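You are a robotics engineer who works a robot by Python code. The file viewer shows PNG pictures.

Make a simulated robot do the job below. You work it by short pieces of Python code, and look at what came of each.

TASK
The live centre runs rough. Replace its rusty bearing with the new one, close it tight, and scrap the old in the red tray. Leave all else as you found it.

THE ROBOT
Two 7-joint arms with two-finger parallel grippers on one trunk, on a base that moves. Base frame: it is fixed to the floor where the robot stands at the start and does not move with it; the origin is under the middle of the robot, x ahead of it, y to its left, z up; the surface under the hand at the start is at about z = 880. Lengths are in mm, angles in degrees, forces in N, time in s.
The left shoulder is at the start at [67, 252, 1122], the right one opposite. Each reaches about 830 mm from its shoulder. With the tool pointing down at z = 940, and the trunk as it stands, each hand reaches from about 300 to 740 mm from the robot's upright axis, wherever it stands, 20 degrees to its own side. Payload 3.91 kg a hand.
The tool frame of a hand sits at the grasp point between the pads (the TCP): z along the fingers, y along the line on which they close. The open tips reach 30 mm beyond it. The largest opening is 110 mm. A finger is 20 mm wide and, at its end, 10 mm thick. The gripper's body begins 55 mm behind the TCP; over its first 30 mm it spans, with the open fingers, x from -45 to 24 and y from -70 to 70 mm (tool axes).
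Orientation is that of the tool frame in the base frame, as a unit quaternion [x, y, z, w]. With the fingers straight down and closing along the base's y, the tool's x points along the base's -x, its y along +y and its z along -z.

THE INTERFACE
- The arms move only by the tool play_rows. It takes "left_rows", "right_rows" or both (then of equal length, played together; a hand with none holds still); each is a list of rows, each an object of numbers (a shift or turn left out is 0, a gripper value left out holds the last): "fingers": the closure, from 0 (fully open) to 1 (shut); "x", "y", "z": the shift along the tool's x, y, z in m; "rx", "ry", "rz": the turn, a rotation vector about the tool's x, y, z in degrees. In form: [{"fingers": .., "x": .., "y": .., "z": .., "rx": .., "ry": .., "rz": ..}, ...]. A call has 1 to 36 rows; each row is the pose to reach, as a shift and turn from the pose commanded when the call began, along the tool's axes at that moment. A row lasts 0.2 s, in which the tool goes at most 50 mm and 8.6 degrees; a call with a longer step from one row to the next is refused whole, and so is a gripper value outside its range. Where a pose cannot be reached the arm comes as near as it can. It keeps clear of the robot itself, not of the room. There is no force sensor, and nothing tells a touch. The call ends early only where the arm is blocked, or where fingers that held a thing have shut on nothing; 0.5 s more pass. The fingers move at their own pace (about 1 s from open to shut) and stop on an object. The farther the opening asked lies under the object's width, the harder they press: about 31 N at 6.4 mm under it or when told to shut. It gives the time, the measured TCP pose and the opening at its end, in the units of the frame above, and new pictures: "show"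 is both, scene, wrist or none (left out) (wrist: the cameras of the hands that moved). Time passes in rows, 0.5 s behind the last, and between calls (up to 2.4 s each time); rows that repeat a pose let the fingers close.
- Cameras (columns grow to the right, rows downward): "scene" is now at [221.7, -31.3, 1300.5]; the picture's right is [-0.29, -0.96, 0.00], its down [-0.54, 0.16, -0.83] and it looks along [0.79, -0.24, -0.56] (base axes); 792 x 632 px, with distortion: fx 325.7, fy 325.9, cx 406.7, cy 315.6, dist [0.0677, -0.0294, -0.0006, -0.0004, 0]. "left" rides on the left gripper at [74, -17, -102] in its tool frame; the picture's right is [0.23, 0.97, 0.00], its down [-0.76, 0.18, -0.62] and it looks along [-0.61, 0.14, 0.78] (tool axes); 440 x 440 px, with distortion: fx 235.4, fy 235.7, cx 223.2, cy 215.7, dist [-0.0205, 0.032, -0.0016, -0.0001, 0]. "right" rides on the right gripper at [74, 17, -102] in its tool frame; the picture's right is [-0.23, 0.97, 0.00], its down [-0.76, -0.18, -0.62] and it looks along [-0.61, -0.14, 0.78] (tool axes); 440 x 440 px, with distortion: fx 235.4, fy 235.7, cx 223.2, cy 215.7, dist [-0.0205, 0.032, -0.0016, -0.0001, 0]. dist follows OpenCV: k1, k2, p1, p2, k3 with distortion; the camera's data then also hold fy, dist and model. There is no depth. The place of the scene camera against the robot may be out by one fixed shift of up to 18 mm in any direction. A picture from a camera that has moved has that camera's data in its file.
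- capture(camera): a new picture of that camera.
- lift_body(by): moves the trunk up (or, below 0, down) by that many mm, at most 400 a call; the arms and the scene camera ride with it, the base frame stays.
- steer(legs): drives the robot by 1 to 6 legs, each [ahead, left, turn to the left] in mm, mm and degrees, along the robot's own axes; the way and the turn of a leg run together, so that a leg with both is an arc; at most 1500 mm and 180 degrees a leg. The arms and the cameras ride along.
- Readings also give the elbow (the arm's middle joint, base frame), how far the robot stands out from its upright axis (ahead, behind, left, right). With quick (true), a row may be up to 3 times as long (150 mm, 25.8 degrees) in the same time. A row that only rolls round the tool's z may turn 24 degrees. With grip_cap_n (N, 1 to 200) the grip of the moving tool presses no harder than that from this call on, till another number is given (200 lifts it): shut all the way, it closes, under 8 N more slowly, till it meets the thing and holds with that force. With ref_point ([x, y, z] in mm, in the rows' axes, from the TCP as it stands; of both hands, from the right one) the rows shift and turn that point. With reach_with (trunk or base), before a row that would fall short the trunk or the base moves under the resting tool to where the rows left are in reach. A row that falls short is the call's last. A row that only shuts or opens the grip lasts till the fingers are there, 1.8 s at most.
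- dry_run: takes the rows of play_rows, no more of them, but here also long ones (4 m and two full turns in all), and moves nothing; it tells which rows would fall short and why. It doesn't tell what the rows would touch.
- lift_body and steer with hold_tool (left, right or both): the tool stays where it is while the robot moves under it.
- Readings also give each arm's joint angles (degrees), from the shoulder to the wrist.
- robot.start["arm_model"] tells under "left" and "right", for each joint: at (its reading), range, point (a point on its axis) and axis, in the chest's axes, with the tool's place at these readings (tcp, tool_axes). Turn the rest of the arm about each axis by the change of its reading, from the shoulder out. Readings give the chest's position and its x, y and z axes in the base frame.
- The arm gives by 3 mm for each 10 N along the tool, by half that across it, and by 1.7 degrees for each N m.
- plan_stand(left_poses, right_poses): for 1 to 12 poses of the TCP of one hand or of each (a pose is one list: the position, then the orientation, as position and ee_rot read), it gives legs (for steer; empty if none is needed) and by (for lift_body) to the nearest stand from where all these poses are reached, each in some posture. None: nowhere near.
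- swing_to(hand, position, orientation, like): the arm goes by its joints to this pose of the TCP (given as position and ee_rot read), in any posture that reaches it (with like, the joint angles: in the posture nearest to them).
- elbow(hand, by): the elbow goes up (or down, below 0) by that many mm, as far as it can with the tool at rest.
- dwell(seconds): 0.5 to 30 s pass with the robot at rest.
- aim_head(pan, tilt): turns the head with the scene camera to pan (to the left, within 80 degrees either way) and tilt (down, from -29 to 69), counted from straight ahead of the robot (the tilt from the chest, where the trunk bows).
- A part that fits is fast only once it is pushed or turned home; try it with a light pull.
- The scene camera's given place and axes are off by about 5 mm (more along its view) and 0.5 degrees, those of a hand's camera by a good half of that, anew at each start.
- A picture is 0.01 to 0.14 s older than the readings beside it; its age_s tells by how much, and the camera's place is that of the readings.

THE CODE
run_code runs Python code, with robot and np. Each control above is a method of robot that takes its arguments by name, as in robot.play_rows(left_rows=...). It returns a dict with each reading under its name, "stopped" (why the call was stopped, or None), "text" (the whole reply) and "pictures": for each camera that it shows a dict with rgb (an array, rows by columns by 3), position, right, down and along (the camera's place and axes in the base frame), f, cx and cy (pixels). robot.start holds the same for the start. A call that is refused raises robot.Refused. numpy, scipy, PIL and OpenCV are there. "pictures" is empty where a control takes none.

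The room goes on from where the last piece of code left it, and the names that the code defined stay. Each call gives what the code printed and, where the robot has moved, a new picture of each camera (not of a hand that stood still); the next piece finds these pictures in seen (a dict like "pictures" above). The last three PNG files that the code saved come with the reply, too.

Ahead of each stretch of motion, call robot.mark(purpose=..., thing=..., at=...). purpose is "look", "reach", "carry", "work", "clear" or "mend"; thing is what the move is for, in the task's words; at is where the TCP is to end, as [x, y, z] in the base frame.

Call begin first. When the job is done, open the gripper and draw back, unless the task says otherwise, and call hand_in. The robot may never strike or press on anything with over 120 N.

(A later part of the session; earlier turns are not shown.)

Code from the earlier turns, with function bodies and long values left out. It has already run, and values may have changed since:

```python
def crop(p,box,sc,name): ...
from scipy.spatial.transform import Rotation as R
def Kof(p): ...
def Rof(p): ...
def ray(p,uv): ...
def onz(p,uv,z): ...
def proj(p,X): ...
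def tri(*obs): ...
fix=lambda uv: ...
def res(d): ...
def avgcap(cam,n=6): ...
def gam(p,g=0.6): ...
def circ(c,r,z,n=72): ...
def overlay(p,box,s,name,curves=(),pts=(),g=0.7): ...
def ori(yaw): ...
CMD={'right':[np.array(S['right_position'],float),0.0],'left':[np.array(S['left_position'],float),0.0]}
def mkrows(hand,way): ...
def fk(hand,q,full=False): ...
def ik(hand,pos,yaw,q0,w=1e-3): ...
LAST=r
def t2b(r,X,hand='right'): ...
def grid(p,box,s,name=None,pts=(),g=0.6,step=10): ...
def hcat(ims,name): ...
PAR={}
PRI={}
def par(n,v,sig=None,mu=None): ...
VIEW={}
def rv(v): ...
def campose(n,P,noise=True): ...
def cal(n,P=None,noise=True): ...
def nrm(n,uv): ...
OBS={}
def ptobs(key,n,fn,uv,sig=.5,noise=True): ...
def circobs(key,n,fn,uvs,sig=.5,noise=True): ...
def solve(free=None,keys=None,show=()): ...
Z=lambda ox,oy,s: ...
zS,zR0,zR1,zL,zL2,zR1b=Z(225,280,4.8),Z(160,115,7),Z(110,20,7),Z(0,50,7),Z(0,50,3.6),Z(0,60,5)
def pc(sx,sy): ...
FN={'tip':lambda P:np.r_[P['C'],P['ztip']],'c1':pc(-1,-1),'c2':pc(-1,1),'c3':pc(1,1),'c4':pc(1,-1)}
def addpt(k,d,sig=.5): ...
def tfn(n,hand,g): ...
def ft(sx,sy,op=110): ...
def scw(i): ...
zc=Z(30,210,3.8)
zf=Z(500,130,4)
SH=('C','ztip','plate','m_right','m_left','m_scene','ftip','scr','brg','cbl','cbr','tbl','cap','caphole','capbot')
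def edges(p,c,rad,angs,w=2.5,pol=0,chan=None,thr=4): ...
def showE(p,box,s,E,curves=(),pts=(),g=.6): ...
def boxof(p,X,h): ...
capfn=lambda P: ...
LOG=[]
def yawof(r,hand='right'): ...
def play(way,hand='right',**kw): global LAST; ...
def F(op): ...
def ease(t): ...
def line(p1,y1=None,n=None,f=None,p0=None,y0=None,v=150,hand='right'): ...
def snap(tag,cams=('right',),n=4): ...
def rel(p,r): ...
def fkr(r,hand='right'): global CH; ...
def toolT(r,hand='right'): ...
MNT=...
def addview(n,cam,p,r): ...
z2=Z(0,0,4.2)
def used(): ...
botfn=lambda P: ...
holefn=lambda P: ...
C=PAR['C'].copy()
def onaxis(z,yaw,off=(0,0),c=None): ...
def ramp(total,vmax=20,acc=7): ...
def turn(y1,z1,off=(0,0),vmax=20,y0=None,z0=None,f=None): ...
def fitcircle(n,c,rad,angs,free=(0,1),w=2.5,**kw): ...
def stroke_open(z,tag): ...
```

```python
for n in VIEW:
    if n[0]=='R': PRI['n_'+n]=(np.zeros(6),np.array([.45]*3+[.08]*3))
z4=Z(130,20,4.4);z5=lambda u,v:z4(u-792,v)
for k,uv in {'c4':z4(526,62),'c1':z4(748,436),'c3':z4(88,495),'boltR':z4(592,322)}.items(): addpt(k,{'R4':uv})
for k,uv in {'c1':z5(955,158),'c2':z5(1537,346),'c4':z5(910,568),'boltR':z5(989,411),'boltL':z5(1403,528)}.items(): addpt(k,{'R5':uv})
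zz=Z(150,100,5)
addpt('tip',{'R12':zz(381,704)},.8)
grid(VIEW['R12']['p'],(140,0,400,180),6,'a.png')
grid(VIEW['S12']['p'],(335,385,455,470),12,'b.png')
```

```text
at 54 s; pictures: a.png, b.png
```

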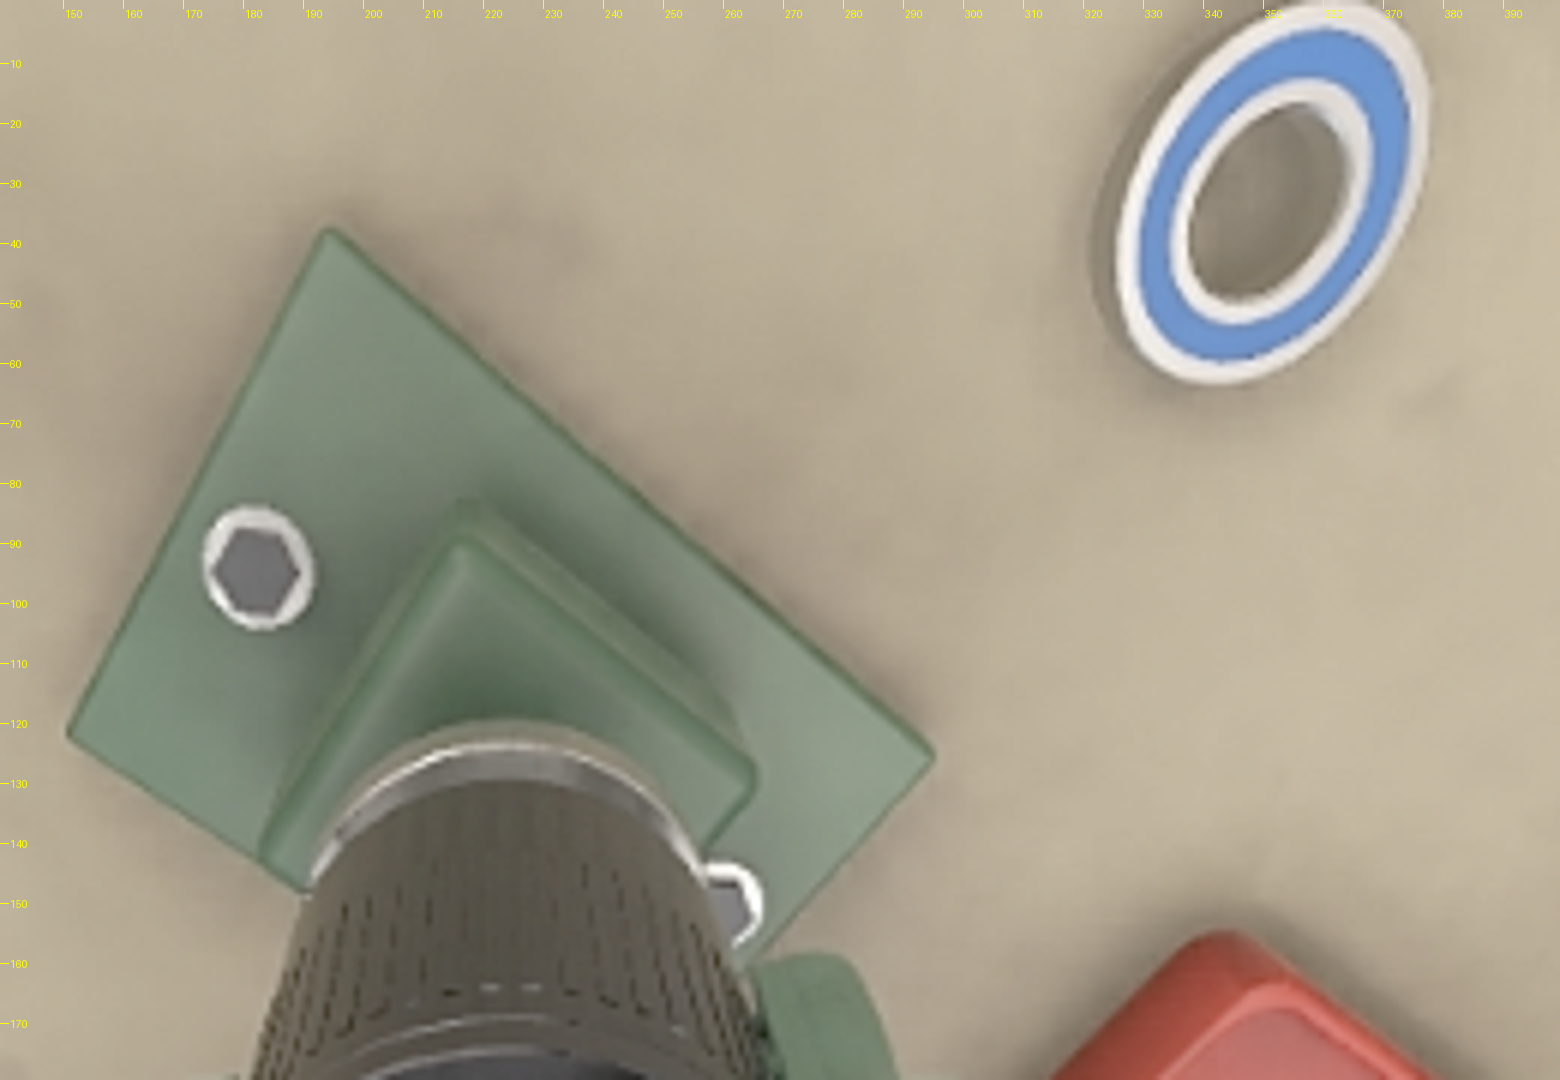

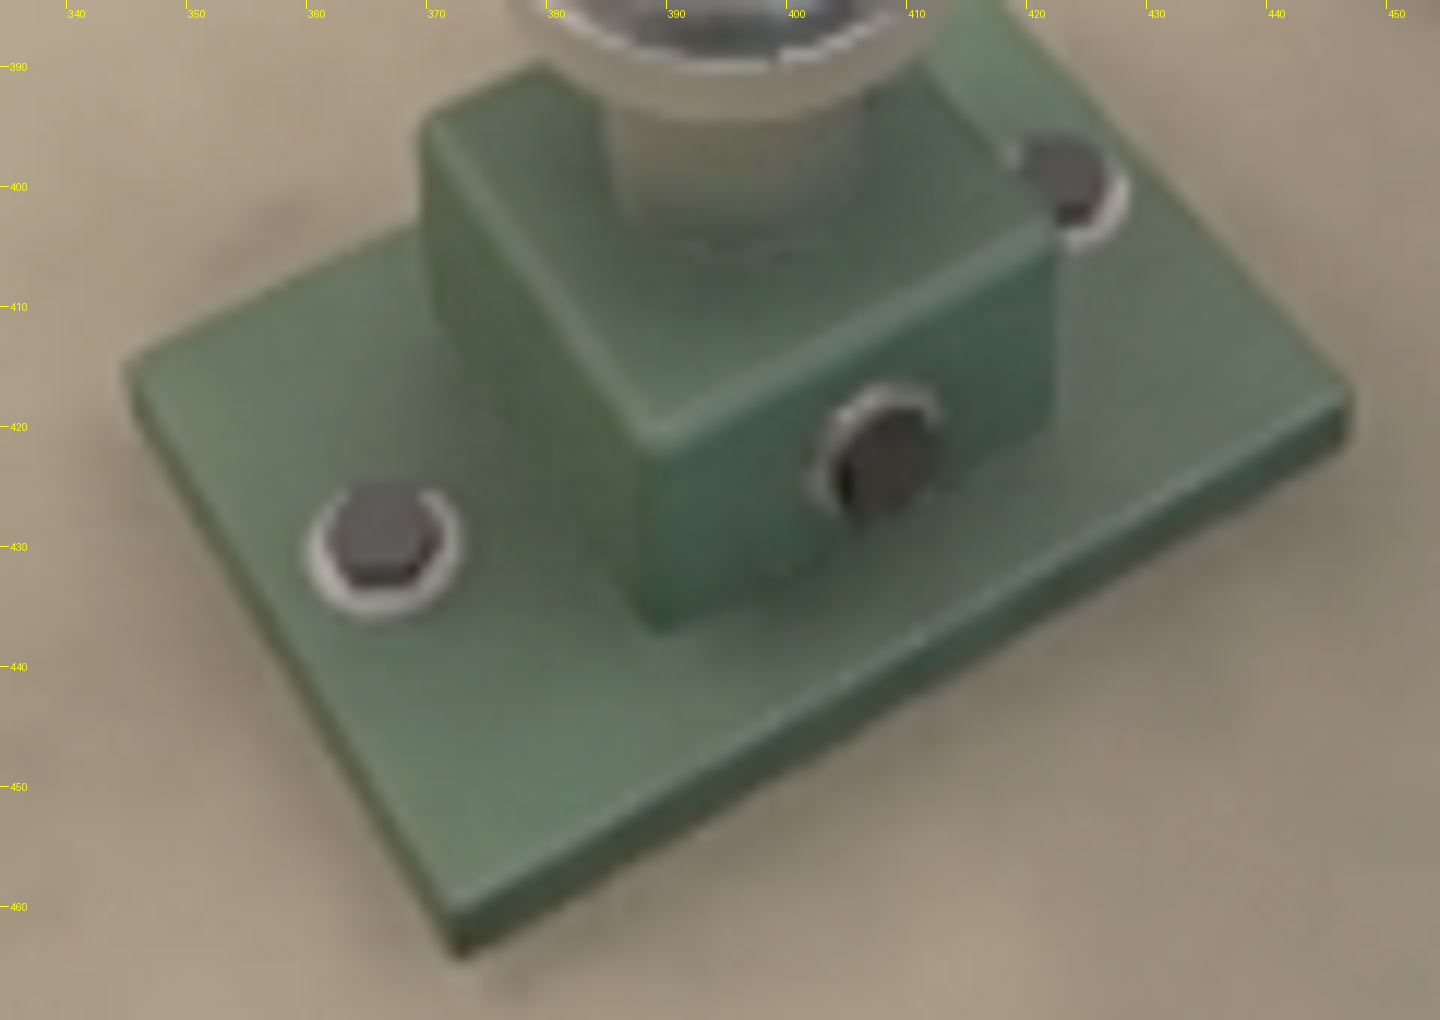

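```python
z12=Z(140,0,6)
for k,uv in {'c3':z12(327,228),'c4':z12(937,755),'c2':z12(66,736),'boltL':z12(255,572)}.items(): addpt(k,{'R12':uv})
addpt('brg',{'R12':z12(1270,203)},1.)
par('ztab',880)
zt=Z(335,385,12)
ptobs('c2b','S0',lambda P:np.r_[pc(-1,1)(P)[:2],P['ztab']],zt(460,963));ptobs('c1b','S0',lambda P:np.r_[pc(-1,-1)(P)[:2],P['ztab']],zt(1350,447))
solve(free=used(),show=('C','brg'))
par('blue',[12.5,17]);ims=[]
for n in('R12','R2','R6','R1'):
    p=cal(n);Es=[]
    for i,pol in((0,1),(1,-1)):
        fn=(lambda P,i=i:(P['brg'],P['blue'][i]));E=edges(p,*fn(PAR),np.arange(0,360,10),2.5,pol=pol,chan=(-1,0,1));Es.append(E)
        if n!='R6': circobs(('blue',i),n,fn,E)
    ims.append(showE(p,boxof(p,PAR['brg'],36),5.5,np.vstack(Es)))
hcat(ims,'a.png')
solve(free=used(),show=SH+('ztab','blue'))
B=PAR['brg'].copy()
print('outer',fitcircle('R12',B,19.5,np.arange(0,360,5),(3,),pol=-1)[::2],'inner',fitcircle('R12',B,10.5,np.arange(0,360,5),(3,),pol=1)[::2])
s=cal('S12')
for nm,uv in [('front edge a',(383,630)),('front right corner',(660,396)),('tray near l',zS(1268,580)),('tray far l',zS(1058,408)),('tray near r',zS(1510,425))]: print(nm,onz(s,uv,PAR['ztab'][0]))
print('tray centre',tri((s,zS(1290,410)),(cal('R0'),zR0(333,610))))
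```

```text
cost 131.4 n 523 par 118 big: [(('captop', 'L0'), 2.4), (('captop', 'R2'), 2.5)]
C [ 531.89 -124.69] +- [0.23 0.23]
brg [ 665.54 -133.79  889.54] +- [0.94 0.53 2.02]
cost 140.1 n 739 par 120 big: [(('captop', 'L0'), 2.4), (('captop', 'R2'), 2.5)]
m_right [-0.96 -1.02 -6.53 -0.16  0.1   0.23] +- [0.23 0.63 0.94 0.09 0.08 0.07]
m_left [ 1.09  2.39  4.55 -0.32 -0.16 -0.31] +- [0.23 0.63 0.92 0.1  0.09 0.07]
m_scene [11.15 -0.61 -0.48 -0.59  0.25 -0.44] +- [1.14 1.24 0.9  0.16 0.15 0.12]
C [ 531.87 -124.69] +- [0.23 0.23]
ztip [1068.29] +- [1.09]
plate [ 16.15  44.21  64.16 890.1 ] +- [0.13 0.17 0.21 1.27]
cap [  27.3  1041.85] +- [0.1  1.05]
caphole [11.86] +- [0.1]
capbot [979.71] +- [1.25]
cbl [657.6  106.38 884.54] +- [1.43 0.98 2.17]
cbr [ 769.74 -297.11  886.18] +- [2.7  1.71 2.8 ]
brg [ 664.85 -133.5   891.45] +- [0.56 0.37 1.42]
tbl [818.46 374.36 872.64] +- [6.31 4.21 5.37]
ftip [ 9.42  0.7  30.16] +- [0.11 0.21 0.95]
scr [ 22.95 -63.77  25.21  45.98] +- [0.46 1.04 0.24 0.42]
ztab [880.65] +- [1.57]
blue [13.22 17.94] +- [0.11 0.12]
outer (array([ 664.85, -133.5 ,  891.45,   20.68]), 0.1408741919696226) inner (array([ 664.85, -133.5 ,  891.45,   10.87]), 0.16207174062970875)
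front edge a [311.77 -51.26 880.65]
front right corner [ 458.1  -556.21  880.65]
tray near l [ 526.57 -280.97  880.65]
tray far l [ 625.31 -244.7   880.65]
tray near r [ 568.77 -406.71  880.65]
tray centre (array([ 585.73, -319.92,  896.01]), [0.3, 0.3])
at 54 s; pictures: a.png
```

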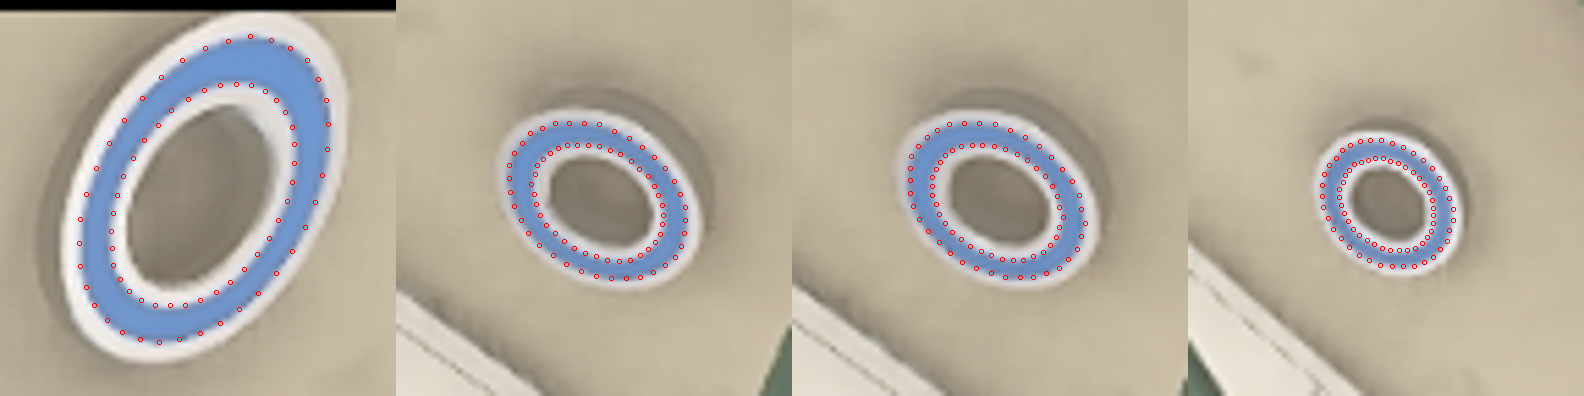

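```python
CAPP=np.array([450.,-250.])
robot.mark(purpose='carry',thing='cap of the live centre',at=[450,-250,933])
way=line([*C,1140],y1=-80,n=8)
print(robot.dry_run(right_rows=mkrows('right',way+[([*CAPP,1120],-30),([*CAPP,933],16)]))['text'])
play(way);snap('13',('right','scene','left'),4)
hcat([grid(VIEW['S13']['p'],(355,230,435,410),6),grid(VIEW['L13']['p'],(0,70,100,190),8)],'a.png')
```

```text
every row is in reach
t 55.1 stopped stopped in row 5 (right hand): the held thing left the tool; the commanded pose is now the measured one cmd [ 531.71 -124.73 1140.  ] -80.0 err [  0.09   0.43 -33.3 ] rot err [ -0.24  -0.1  -11.62] open 0.2 q [136.1, 25.9, -86.3, 84.9, -74.7, 102.9, -27.1]
clock: 55.1
left_position: [442.5, 120.7, 1250.3]
left_ee_rot: [0.0, 1.0, 0.0, 0.0]
left_opening: 110.0
left_joint angles: [150.7, 25.4, -79.0, 85.8, -59.6, 115.0, -109.7]
left_elbow: [326.6, 367.4, 1297.6]
right_position: [531.8, -124.3, 1106.7]
right_ee_rot: [0.717, 0.697, -0.001, 0.002]
right_opening: 0.2
right_joint angles: [136.1, 25.9, -86.3, 84.9, -74.7, 102.9, -27.1]
right_elbow: [363.2, -370.8, 1222.9]
right joints allow a turn about the tool's z of: [220.0, -140.0]
trunk travel left (down, up): [-387.0, 127.0]
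robot x, y, heading: [2.1, 1.8, -0.3]
stands out: [588.0, 296.0, 441.0, 439.0]
chest position: [47.8, 0.2, 1132.3]
chest axes: [[0.883, -0.0001, -0.4693], [0.0, 1.0, -0.0002], [0.4693, 0.0002, 0.883]]
head pan, tilt: [-17.1, 34.1]
stopped in row 5 (right hand): the held thing left the tool; the commanded pose is now the measured one
at 55 s; pictures: scene, right, a.png
```

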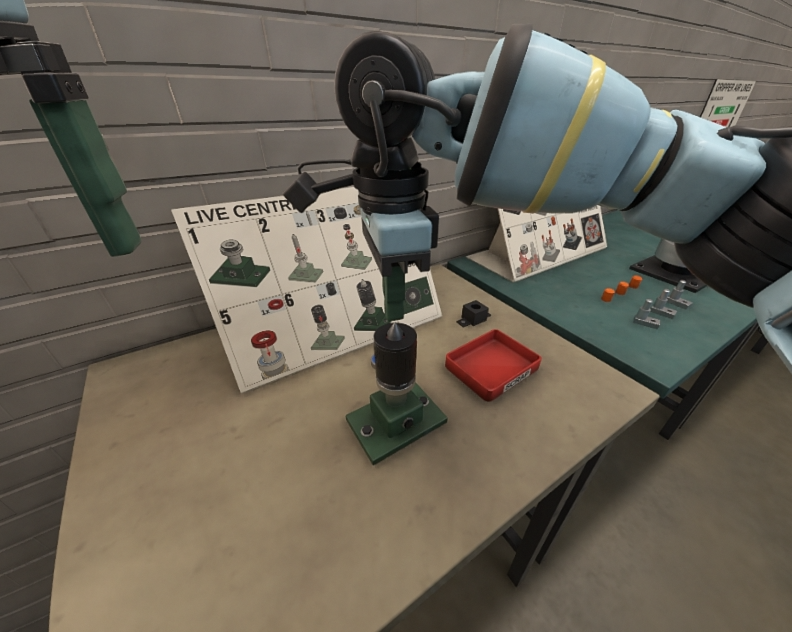

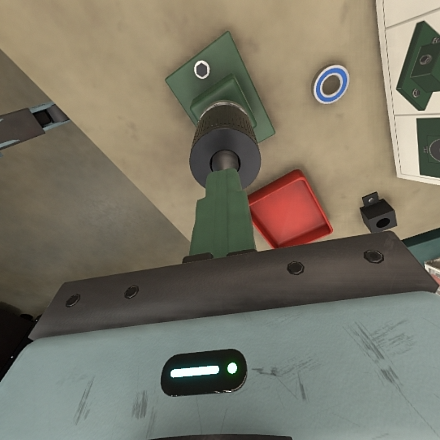

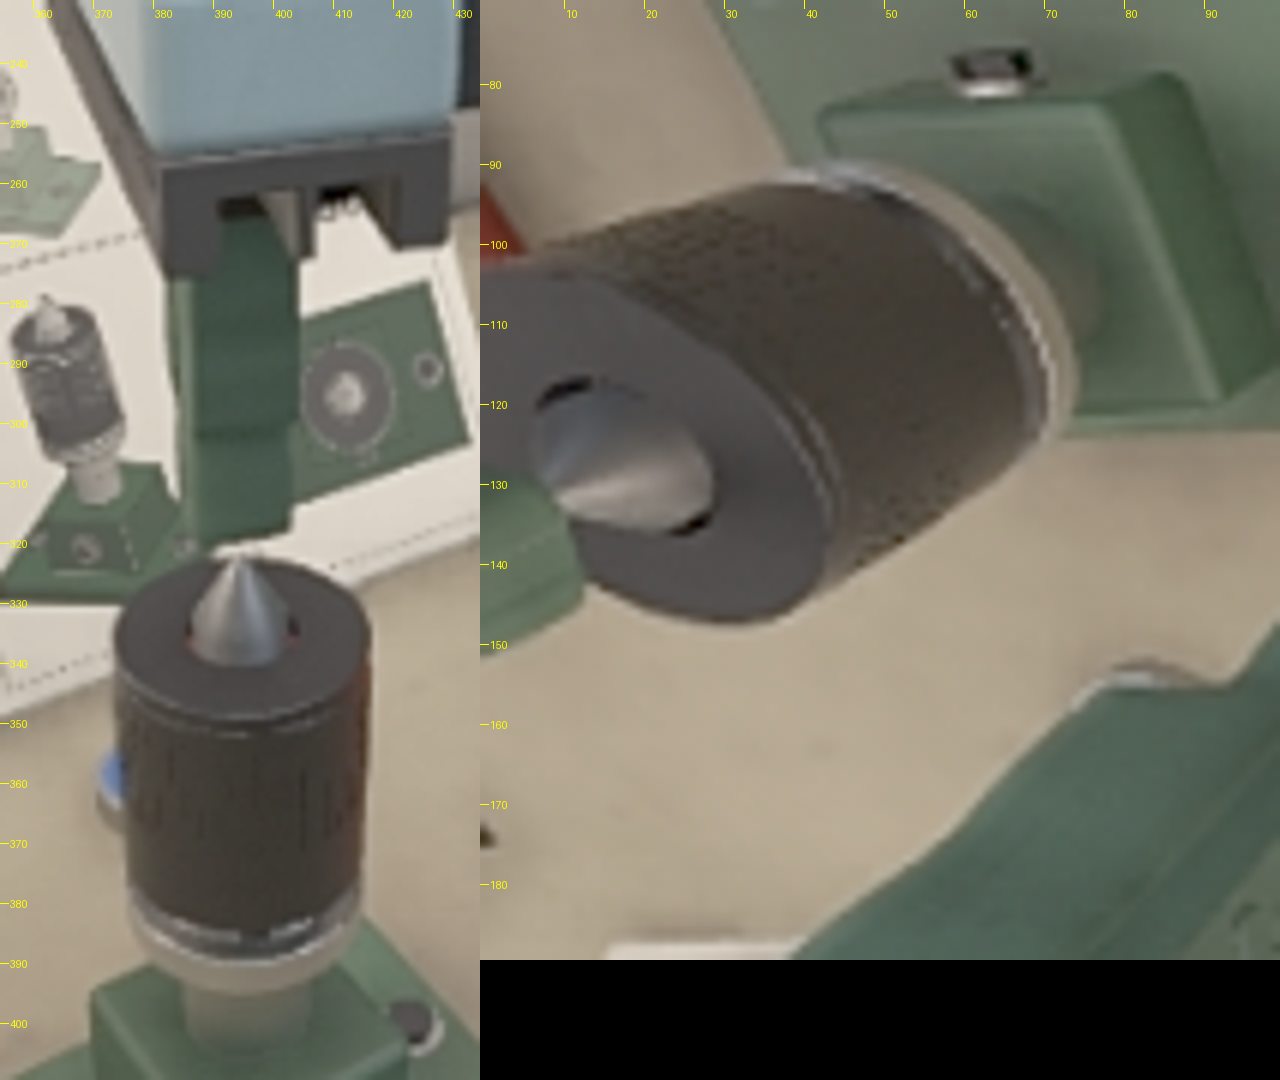

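```python
def resync(hand='right'):
    t,M=toolT(LAST,hand);y=CMD[hand][1]+(R.from_matrix(M)*ori(CMD[hand][1]).inv()).as_rotvec(degrees=True)[2];CMD[hand]=[t,float(y)];print('resync',CMD[hand],M[:,2]*57.3)
resync()
for n in('R2','R3','R5','R6','R7','R8','R10a','R10','R11a','R11','R12'):
    x,E,e=fitcircle(n,[*C,toolT(VIEW[n]['r'])[0][2]+9],PAR['cap'][0],np.arange(0,360,4),(0,1,2));t,M=toolT(VIEW[n]['r']);print(n,x,len(E),round(e,2),'in tool',(x[:3]-t)@M)
x,E,e=fitcircle('R13',[*C,1048],PAR['cap'][0],np.r_[np.arange(-50,230,4)],(0,1,2));print('R13',x,e)
x,E,e=fitcircle('R13',[*C,1048],PAR['cap'][0],np.r_[np.arange(-50,230,4)],(2,));print('R13',x,e)
showE(cal('R13'),(170,80,290,200),8,E,[circ(C,27.3,x[2])]).save('a.png')
hcat([grid(VIEW[n]['p'],(368,315,424,405),7,g=.5) for n in('S0','S11','S12','S13')],'b.png')
hcat([grid(VIEW[n]['p'],(25,80,80,150),7,g=.5) for n in('L0','L11','L12','L13')],'c.png')
```

```text
resync [array([ 530.79, -123.63, 1107.37]), -91.64728929040477] [  0.1   -0.24 -57.3 ]
R2 [ 531.89 -124.63 1041.73   27.3 ] 90 0.16 in tool [ 0.61  1.37 -8.93]
R3 [ 531.72 -124.42 1042.19   27.3 ] 89 0.18 in tool [ 0.61  0.02 -9.02]
R5 [ 532.01 -124.65 1043.05   27.3 ] 89 0.17 in tool [ 0.77 -0.1  -9.35]
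R6 [ 531.27 -124.44 1042.33   27.3 ] 85 0.17 in tool [-0.29 -0.37 -8.83]
R7 [ 531.23 -125.69 1043.12   27.3 ] 90 0.16 in tool [-1.04 -0.16 -8.14]
R8 [ 531.31 -124.6  1044.57   27.3 ] 89 0.19 in tool [-0.41 -0.03 -8.66]
R10a [ 531.26 -125.42 1044.5    27.3 ] 90 0.17 in tool [-0.24 -0.11 -7.69]
R10 [ 531.15 -124.44 1045.77   27.3 ] 90 0.22 in tool [ 0.17 -0.16 -8.11]
R11a [ 531.36 -126.46 1046.02   27.3 ] 90 0.11 in tool [-0.85 -0.16 -7.53]
R11 [ 531.48 -124.8  1046.68   27.3 ] 90 0.14 in tool [-0.16  0.02 -8.13]
R12 [ 531.29 -125.55 1050.69   27.3 ] 90 0.15 in tool [-0.72 -0.35 -7.86]
R13 [ 531.2  -124.75 1048.15   27.3 ] 0.2442868027441918
R13 [ 531.71 -124.73 1048.74   27.3 ] 0.4273179677486745
at 55 s; pictures: a.png, b.png, c.png
```

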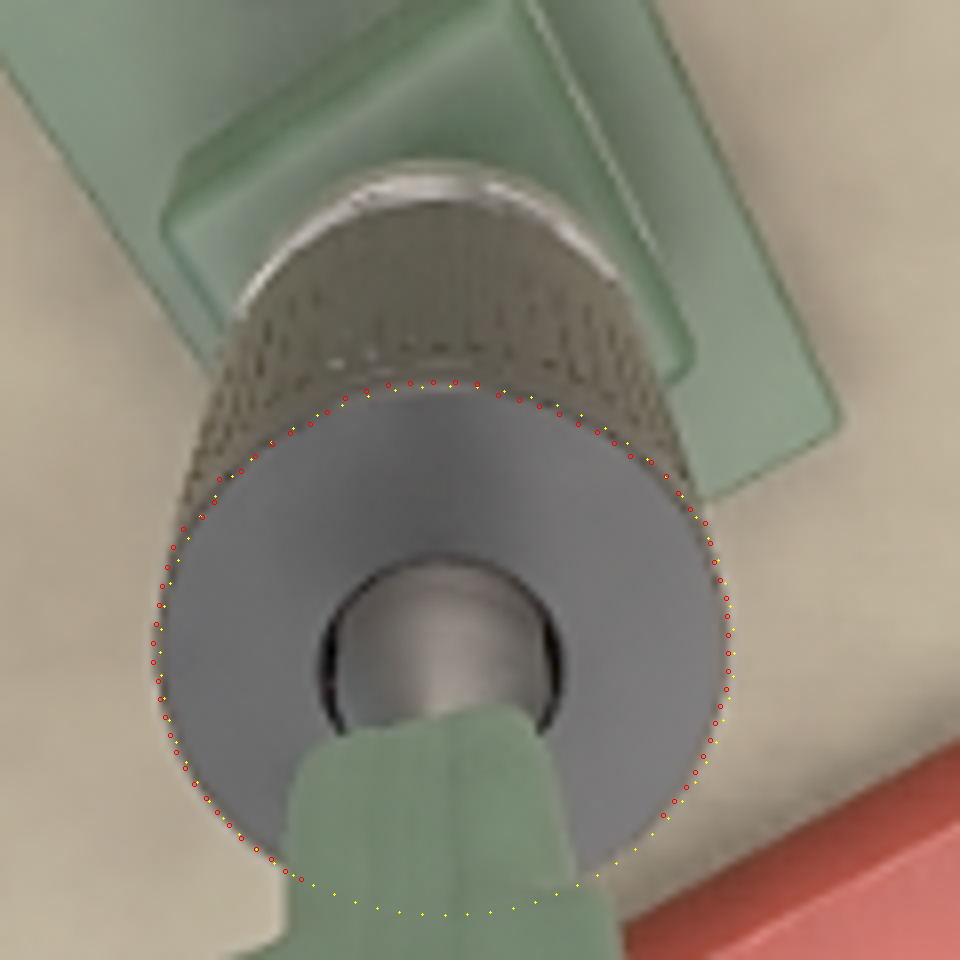

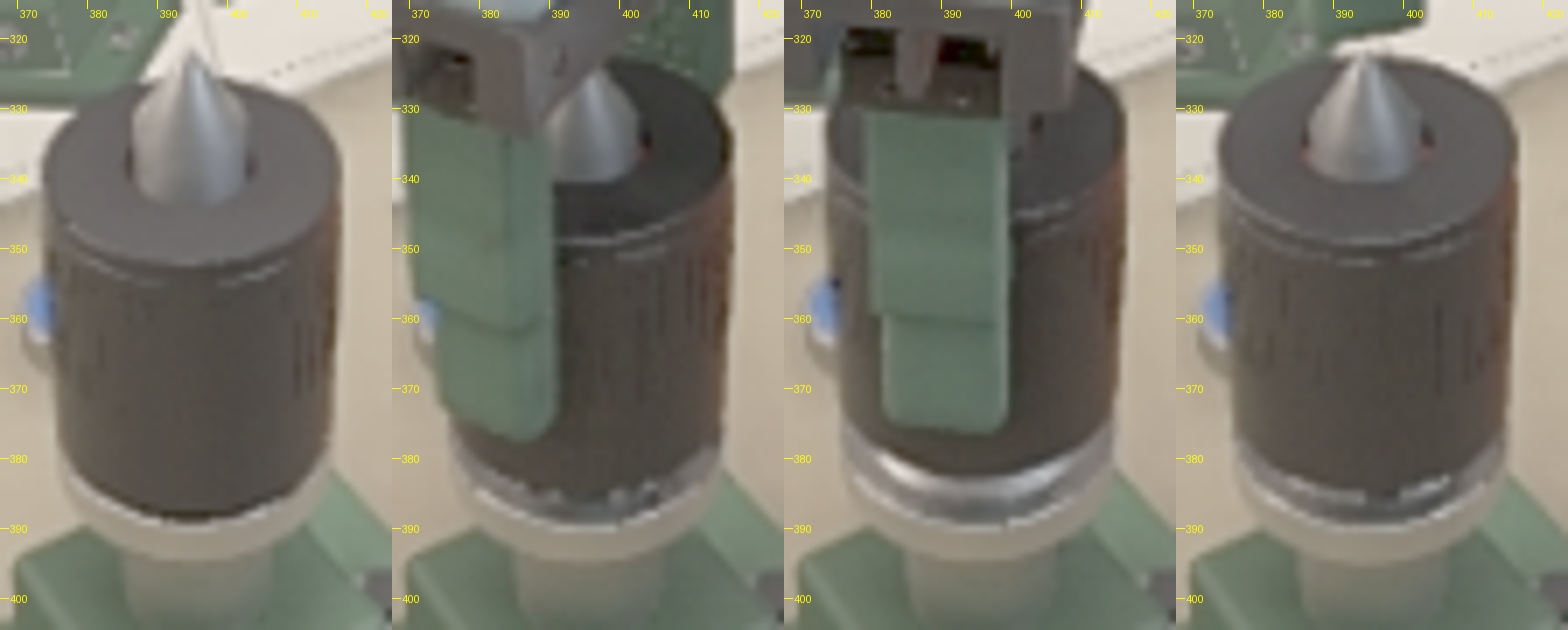

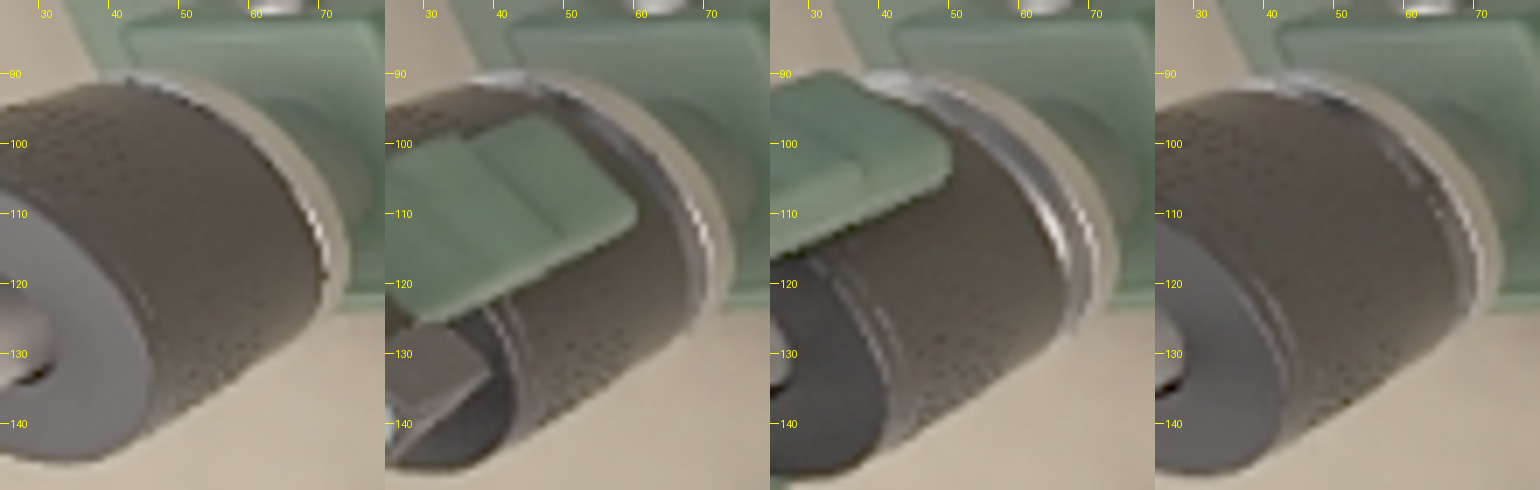

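```python
p=cal('R13')
names=['c1','c2','c3','c4','boltL','brg','hole','bscrew','cbr']
grid(p,(150,20,420,240),5.5,'a.png',[FN[k](PAR) for k in names])
t,M=fkr(LAST);print(t,M[:,2]*57.3, LAST['right_position'])
pp=VIEW['R13']['p'];T=Rof(pp)@MNT['right'][1].T;print(pp['position']-T@MNT['right'][0],T[:,2]*57.3)
# how the three pose sources scatter about the command in free air
for n,cm in(('R1',[527.1,-127.1,1155]),('R2',[533.46,-124.34,1033]),('R6',[*C,1034.2]),('R12',[*C,1043.6])):
    V=VIEW[n];pp=V['p'];T=Rof(pp)@MNT['right'][1].T
    print(n,'fk',fkr(V['r'])[0]-cm,'rd',np.array(V['r']['right_position'])-cm,'cam',pp['position']-T@MNT['right'][0]-cm,fkr(V['r'])[1][:2,2]*57.3,T[:2,2]*57.3)
D=np.array([np.r_[np.array(r['right_position'])[:2]-c[:2],fkr(r)[0][:2]-c[:2],np.array(r['right_position'])[2]-fkr(r)[0][2],fkr(r)[1][:2,2]*57.3] for c,y,r in LOG[:-1]]);print(D.mean(0),D.std(0))
```

```text
[ 530.68 -123.71 1107.73] [  0.13  -0.23 -57.3 ] [531.8, -124.3, 1106.7]
[ 532.19 -123.1  1108.07] [  0.13  -0.25 -57.3 ]
R1 fk [-0.2  -0.05  0.54] rd [ 0.6 -0.7  0.5] cam [-0.27  0.16  0.29] [-0.15  0.34] [-0.17  0.3 ]
R2 fk [-0.12  0.14 -0.19] rd [ 0.74 -0.66 -0.5 ] cam [0.8  0.59 0.75] [-0.14  0.27] [-0.13  0.35]
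R6 fk [-0.82  0.17 -0.1 ] rd [ 0.09 -0.77 -1.6 ] cam [-0.7   0.45  1.42] [0.28 0.01] [0.19 0.1 ]
R12 fk [ 1.73 -0.7  -1.24] rd [-0.41 -0.67 -0.6 ] cam [0.58 0.38 0.62] [0.12 0.01] [ 0.24 -0.01]
[ 0.22 -0.49  0.13 -0.29 -0.36  0.01  0.07] [0.62 0.59 0.63 0.72 0.8  0.13 0.12]
at 55 s; pictures: a.png
```

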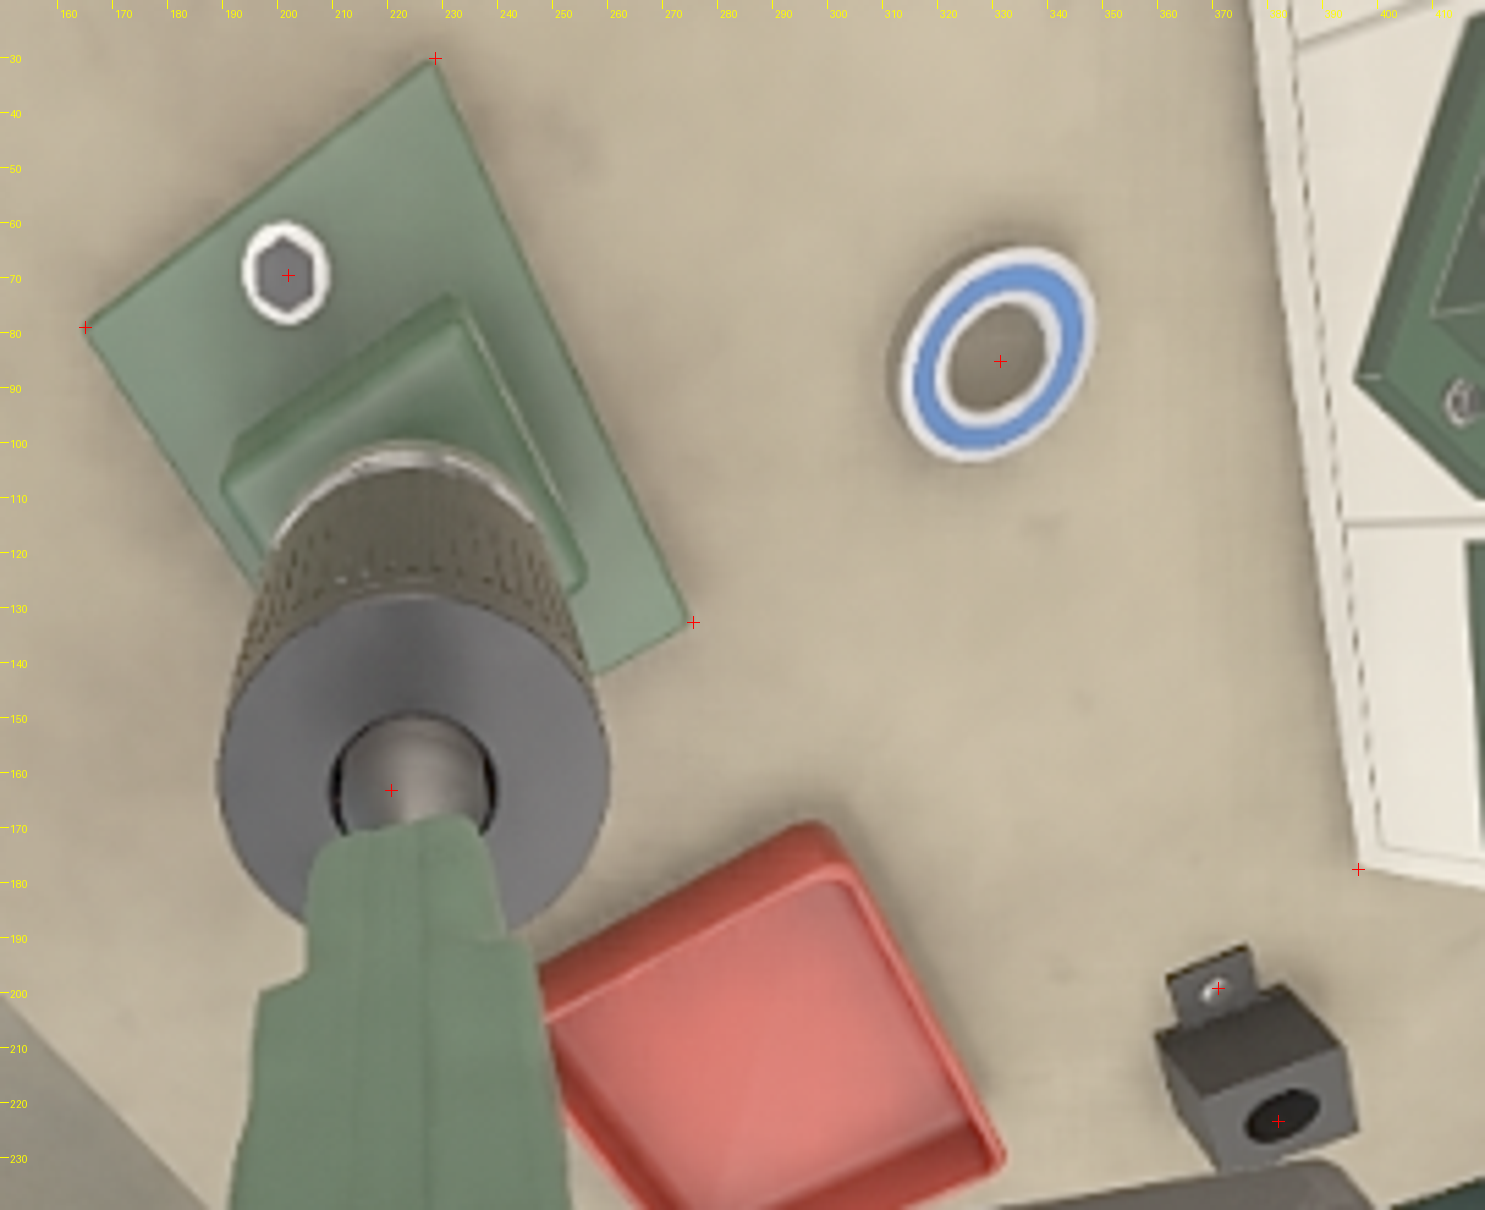

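```python
def toolT(r,hand='right'):
    t,M=fkr(r,hand);ts=[t,np.array(r[hand+'_position'],float)];Ms=[R.from_matrix(M),R.from_quat(r[hand+'_ee_rot'])]
    pp=r.get('_pic_'+hand)
    if pp is not None:
        T=Rof(pp)@MNT[hand][1].T;ts.append(pp['position']-T@MNT[hand][0]);Ms.append(R.from_matrix(T))
    return np.mean(ts,0),R.concatenate(Ms).mean().as_matrix()
X=np.array([np.r_[(V['p']['position']-toolT(V['r'])[0])@toolT(V['r'])[1],R.from_matrix(toolT(V['r'])[1].T@Rof(V['p'])).as_rotvec(degrees=True)] for n,V in VIEW.items() if V['cam']=='right']);print(X.mean(0),X.std(0))
MNT['right']=(X.mean(0)[:3],rv(X.mean(0)[3:]))
_av=addview
def addview(n,cam,p,r):
    if cam!='scene': r['_pic_'+cam]={k:v for k,v in p.items() if not k.startswith('rgb')}
    _av(n,cam,p,r);PRI['n_'+n]=(np.zeros(6),np.array([.38 if cam!='scene' else .6]*3+[.07]*3))
for n,V in list(VIEW.items()): addview(n,V['cam'],V['p'],V['r'])
for (sx,sy),uv in {(1,-1):(141.2,187.4),(-1,-1):(152.6,209.2),(1,1):(309.6,150.9),(-1,1):(309.6,178.1)}.items(): ptobs(('ft',sx,sy),'R0',tfn('R0','right',ft(sx,sy)),uv,.4,False)
for (sx,sy),uv in {(1,-1):zL2(468,321),(-1,-1):zL2(471,425),(1,1):zL2(1124,468),(-1,1):zL2(1078,550)}.items(): ptobs(('ft',sx,sy),'L0',tfn('L0','left',ft(sx,sy)),uv,.5,False)
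for i,uv in enumerate([zc(162,343),zc(385,311),zc(1009,220),zc(1306,177)]): ptobs(('scr',i),'R0',tfn('R0','right',scw(i)),uv,.5,False)
for i,uv in enumerate([zL2(148,714),zL2(494,766),zL2(1194,871),zL2(1442,909)]): ptobs(('scr',i),'L0',tfn('L0','left',scw(i)),uv,.5,False)
ptobs(('ftS',-1),'S0',tfn('S0','right',ft(-1,-1)),zf(685,481),1.);ptobs(('ftS',1),'S0',tfn('S0','right',ft(1,-1)),zf(795,525),1.)
for (sx,sy),uv in {(1,-1):z2(692,767),(-1,-1):z2(735,860),(1,1):z2(1186,662)}.items(): ptobs(('ft',sx,sy),'R2',tfn('R2','right',ft(sx,sy,76)),uv,.4,False)
z13=Z(150,20,5.5)
for k,uv in {'c3':z13(434,59),'c4':z13(691,622),'c2':z13(83,328),'boltL':z13(286,274),'hole':z13(1283,1116),'bscrew':z13(1216,990),'cbr':z13(1360,866),'fin':z13(1353,381)}.items(): addpt(k,{'R13':uv})
for i,pol in((0,1),(1,-1)):
    fn=(lambda P,i=i:(P['brg'],P['blue'][i]));circobs(('blue',i),'R13',fn,edges(cal('R13'),*fn(PAR),np.arange(0,360,10),2.5,pol=pol,chan=(-1,0,1)))
fn13=lambda P:(np.r_[P['C'],P['cap'][1]+6],P['cap'][0]);circobs('captop','R13',fn13,edges(cal('R13'),*fn13(PAR),np.arange(-50,230,4),2.5))
solve(free=used(),show=('C','ztip','cap','brg','ztab','m_right','n_R13','n_R12','n_R2','capbot'))
def toolP(n):
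    t,M=toolT(VIEW[n]['r']);e=PAR['n_'+n];return t+e[:3],rv(e[3:])@M
for n in('R1','R2','R4','R5','R12','R13'):print(n,toolP(n)[0],toolP(n)[1][:2,2]*57.3)
```

```text
[  73.85   17.46 -102.55  -27.35  -34.52   98.75] [0.99 1.09 0.84 0.07 0.07 0.1 ]
cost 591.0 n 903 par 126 big: [(('fin', 'S0'), 17.0), (('fin', 'R0'), 4.2), (('fin', 'R1'), 11.2), (('captop', 'L0'), 2.3), (('captop', 'R2'), 2.5), (('fin', 'R13'), 65.9)]
m_right [-1.09 -1.77 -6.2  -0.25  0.06  0.18] +- [0.2  0.62 0.9  0.08 0.07 0.07]
C [ 532.14 -124.88] +- [0.18 0.18]
ztip [1068.26] +- [1.07]
cap [  27.33 1041.97] +- [0.09 1.02]
capbot [980.16] +- [1.2]
brg [ 664.96 -133.57  891.91] +- [0.48 0.31 1.32]
n_R2 [-0.08 -0.07  0.07  0.02 -0.01  0.  ] +- [0.21 0.25 0.29 0.06 0.05 0.06]
n_R12 [-0.29  0.02  0.11  0.01 -0.01  0.01] +- [0.27 0.27 0.32 0.06 0.06 0.06]
ztab [881.2] +- [1.51]
n_R13 [ 0.24  0.02  0.   -0.03 -0.01  0.02] +- [0.24 0.27 0.31 0.06 0.06 0.06]
R1 [ 527.18 -127.26 1155.04] [-0.2   0.27]
R2 [ 533.92 -124.46 1032.83] [-0.13  0.3 ]
R4 [ 530.99 -124.65 1032.81] [-0.2  -0.06]
R5 [ 532.92 -124.2  1033.59] [0.13 0.27]
R12 [ 532.01 -124.95 1043.05] [0.11 0.02]
R13 [ 531.72 -123.63 1107.25] [ 0.1  -0.26]
at 55 s; pictures: none, as the robot has not moved
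```

```python
del OBS[('fin','R13')]
solve(free=used(),show=('C','ztip','cap','brg','ztab','m_right','capbot'))
C=PAR['C'].copy()
t,M=toolP('R13');print(t,M[:2,2]*57.3)
y=-91.6+(R.from_matrix(M)*ori(-91.6).inv()).as_rotvec(degrees=True)[2]
CMD['right']=[t,float(y)];TILT={'right':R.from_matrix(M)*ori(y).inv(),'left':R.identity()}
def mkrows(hand,way):
    p0,y0=CMD[hand];Ri=(TILT[hand]*ori(y0)).inv();rows=[];tl=TILT[hand].magnitude()>1e-9
    for w in way:
        d=Ri.apply(np.array(w[0],float)-p0)/1000
        r={'x':float(d[0]),'y':float(d[1]),'z':float(d[2]),'rz':float(-(w[1]-y0))}
        if tl: r['rx'],r['ry'],r['rz']=[float(v) for v in (Ri*ori(w[1])).as_rotvec(degrees=True)]
        if len(w)>2 and w[2] is not None:r['fingers']=float(w[2])
        rows.append(r)
    return rows
robot.mark(purpose='mend',thing='cap of the live centre (grip it again after it slipped)',at=[float(C[0]),float(C[1]),1037])
way=[(t,y,F(76))]+line([*C,1037],y1=-110,n=6)
play(way);TILT['right']=R.identity()
snap('14',('right',),3)
def capin(n,z,free=(0,1,2)):
    x,E,e=fitcircle(n,[*C,z],PAR['cap'][0],np.arange(0,360,4),free);t,M=toolT(VIEW[n]['r']);print(n,x,len(E),round(e,2),'in tool',(x[:3]-t)@M,'rel base',x[:3]-t,'tool',t,'tilt',M[:2,2]*57.3);return x[:3]-t
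capin('R14',1048);capin('R14',1048,(0,1))
```

```text
cost 163.6 n 901 par 126 big: [(('captop', 'L0'), 2.3), (('captop', 'R2'), 2.5)]
m_right [-1.05 -1.74 -6.06 -0.23  0.05  0.2 ] +- [0.2  0.62 0.9  0.08 0.06 0.07]
C [ 532.14 -124.87] +- [0.18 0.18]
ztip [1068.21] +- [1.07]
cap [  27.31 1041.9 ] +- [0.09 1.02]
capbot [980.05] +- [1.2]
brg [ 664.91 -133.68  891.87] +- [0.47 0.31 1.32]
ztab [880.97] +- [1.49]
[ 531.71 -123.68 1107.18] [ 0.1  -0.26]
t 56.8 stopped None cmd [ 532.14 -124.87 1037.  ] -110.0 err [ 0.16  0.67 -1.1 ] rot err [-0.03 -0.16  0.05] open 75.9 q [130.5, 28.4, -89.9, 90.7, -79.0, 95.8, -7.1]
R14 [ 531.43 -124.51 1047.46   27.31] 89 0.14 in tool [  0.38   0.06 -10.98] rel base [ 0.16  0.34 10.98] tool [ 531.27 -124.85 1036.49] tilt [ 0.15 -0.01]
R14 [ 531.75 -124.02 1048.     27.31] 89 0.1 in tool [  0.96   0.19 -11.51] rel base [ 0.48  0.83 11.51] tool [ 531.27 -124.85 1036.49] tilt [ 0.15 -0.01]
at 57 s; pictures: scene, right
```

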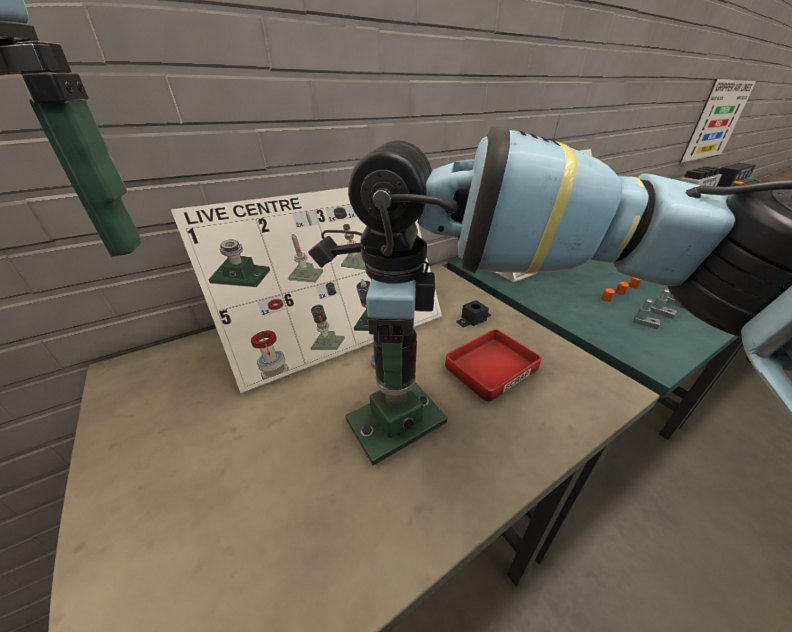

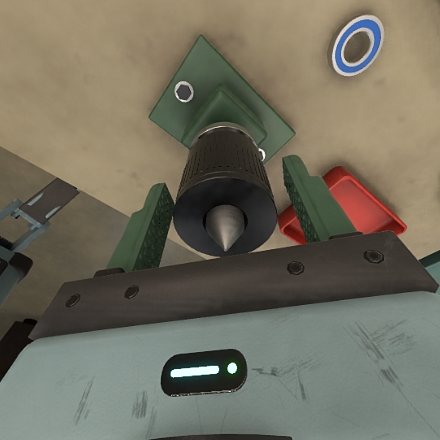

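```python
CMD['right'][0]-=np.array([.3,.5,0])
robot.mark(purpose='work',thing='cap of the live centre (unscrew and ease off)',at=[float(C[0]),float(C[1]),1056])
play([([*C,1037],-110,F(64)),([*C,1037],-110,1.)]+turn(-40,1043,vmax=14))
lag=lambda:CMD['right'][0][2]-toolT(LAST)[0][2]
print('lag',lag())
if lag()<2.2:
    play(turn(-20,1050,vmax=7));print('lag',lag())
snap('15',('right','scene','left'),3);capin('R15',toolT(LAST)[0][2]+11)
hcat([grid(VIEW['S15']['p'],(360,310,430,410),8),grid(VIEW['R15']['p'],(150,100,310,270),4.7)],'a.png')
```

```text
t 59.3 stopped None cmd [ 532.14 -124.87 1043.  ] -40.0 err [ 1.56 -1.53 -2.5 ] rot err [ 0.04  0.11 -1.07] open 54.9 q [127.8, 28.0, -85.5, 90.1, -81.2, 99.1, -75.7]
lag 2.3808600135819233
R15 [ 532.13 -124.8  1049.43   27.31] 72 0.28 in tool [ 0.9   0.29 -9.  ] rel base [-0.47  0.82  9.  ] tool [ 532.61 -125.62 1040.42] tilt [-0.08 -0.01]
at 59 s; pictures: scene, right, a.png
```

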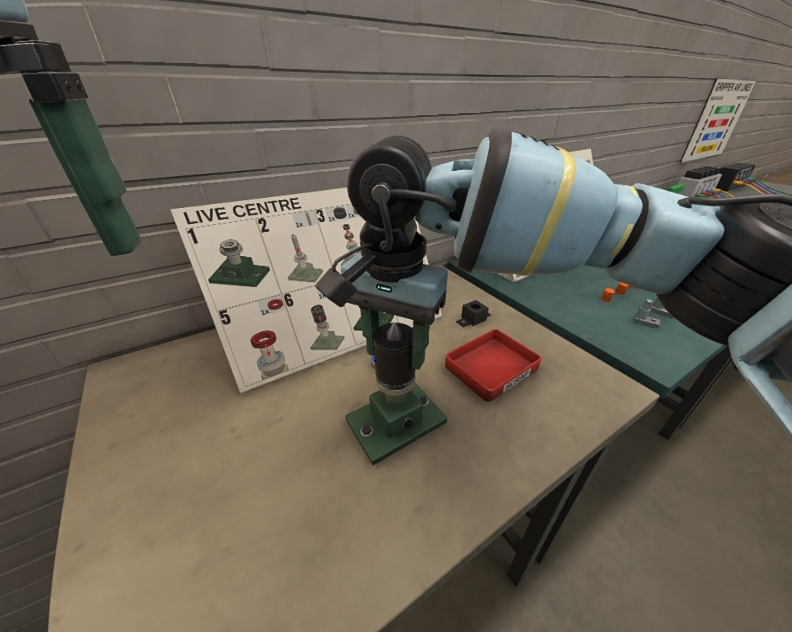

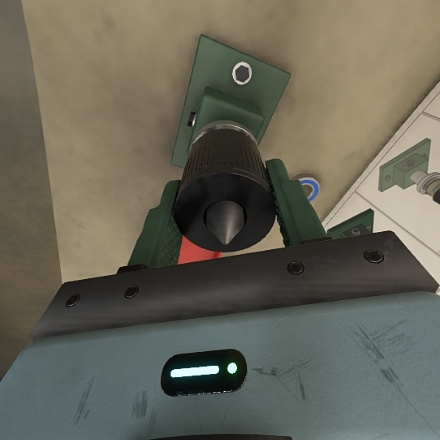

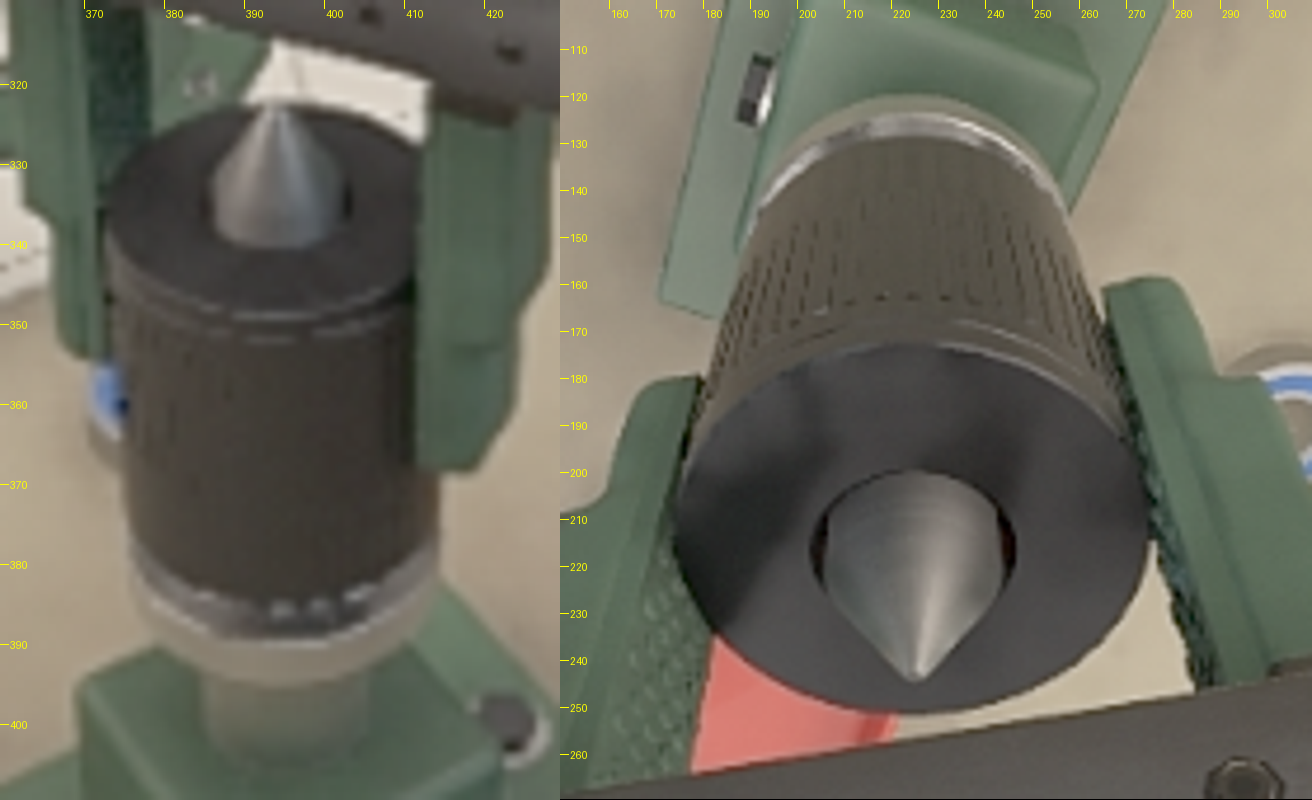

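```python
play([([*C,1043],-43),([*C,1045],-43),([*C,1047],-43)]);print('lag',lag())
snap('16',('right','scene','left'),3);capin('R16',toolT(LAST)[0][2]+9)
hcat([grid(VIEW['S16']['p'],(360,310,430,410),8),grid(VIEW['R16']['p'],(150,100,310,270),4.7)],'a.png')
```

```text
t 60.3 stopped None cmd [ 532.14 -124.87 1047.  ] -43.0 err [ 0.76 -0.03 -1.7 ] rot err [-0.04 -0.11  0.08] open 54.7 q [129.2, 27.9, -86.6, 89.8, -80.0, 98.7, -74.2]
lag 1.2087609976815656
R16 [ 532.51 -124.89 1052.65   27.31] 90 0.16 in tool [ 0.18 -0.11 -6.95] rel base [-0.21  0.04  6.95] tool [ 532.72 -124.94 1045.7 ] tilt [ 0.02 -0.01]
at 60 s; pictures: scene, right, a.png
```

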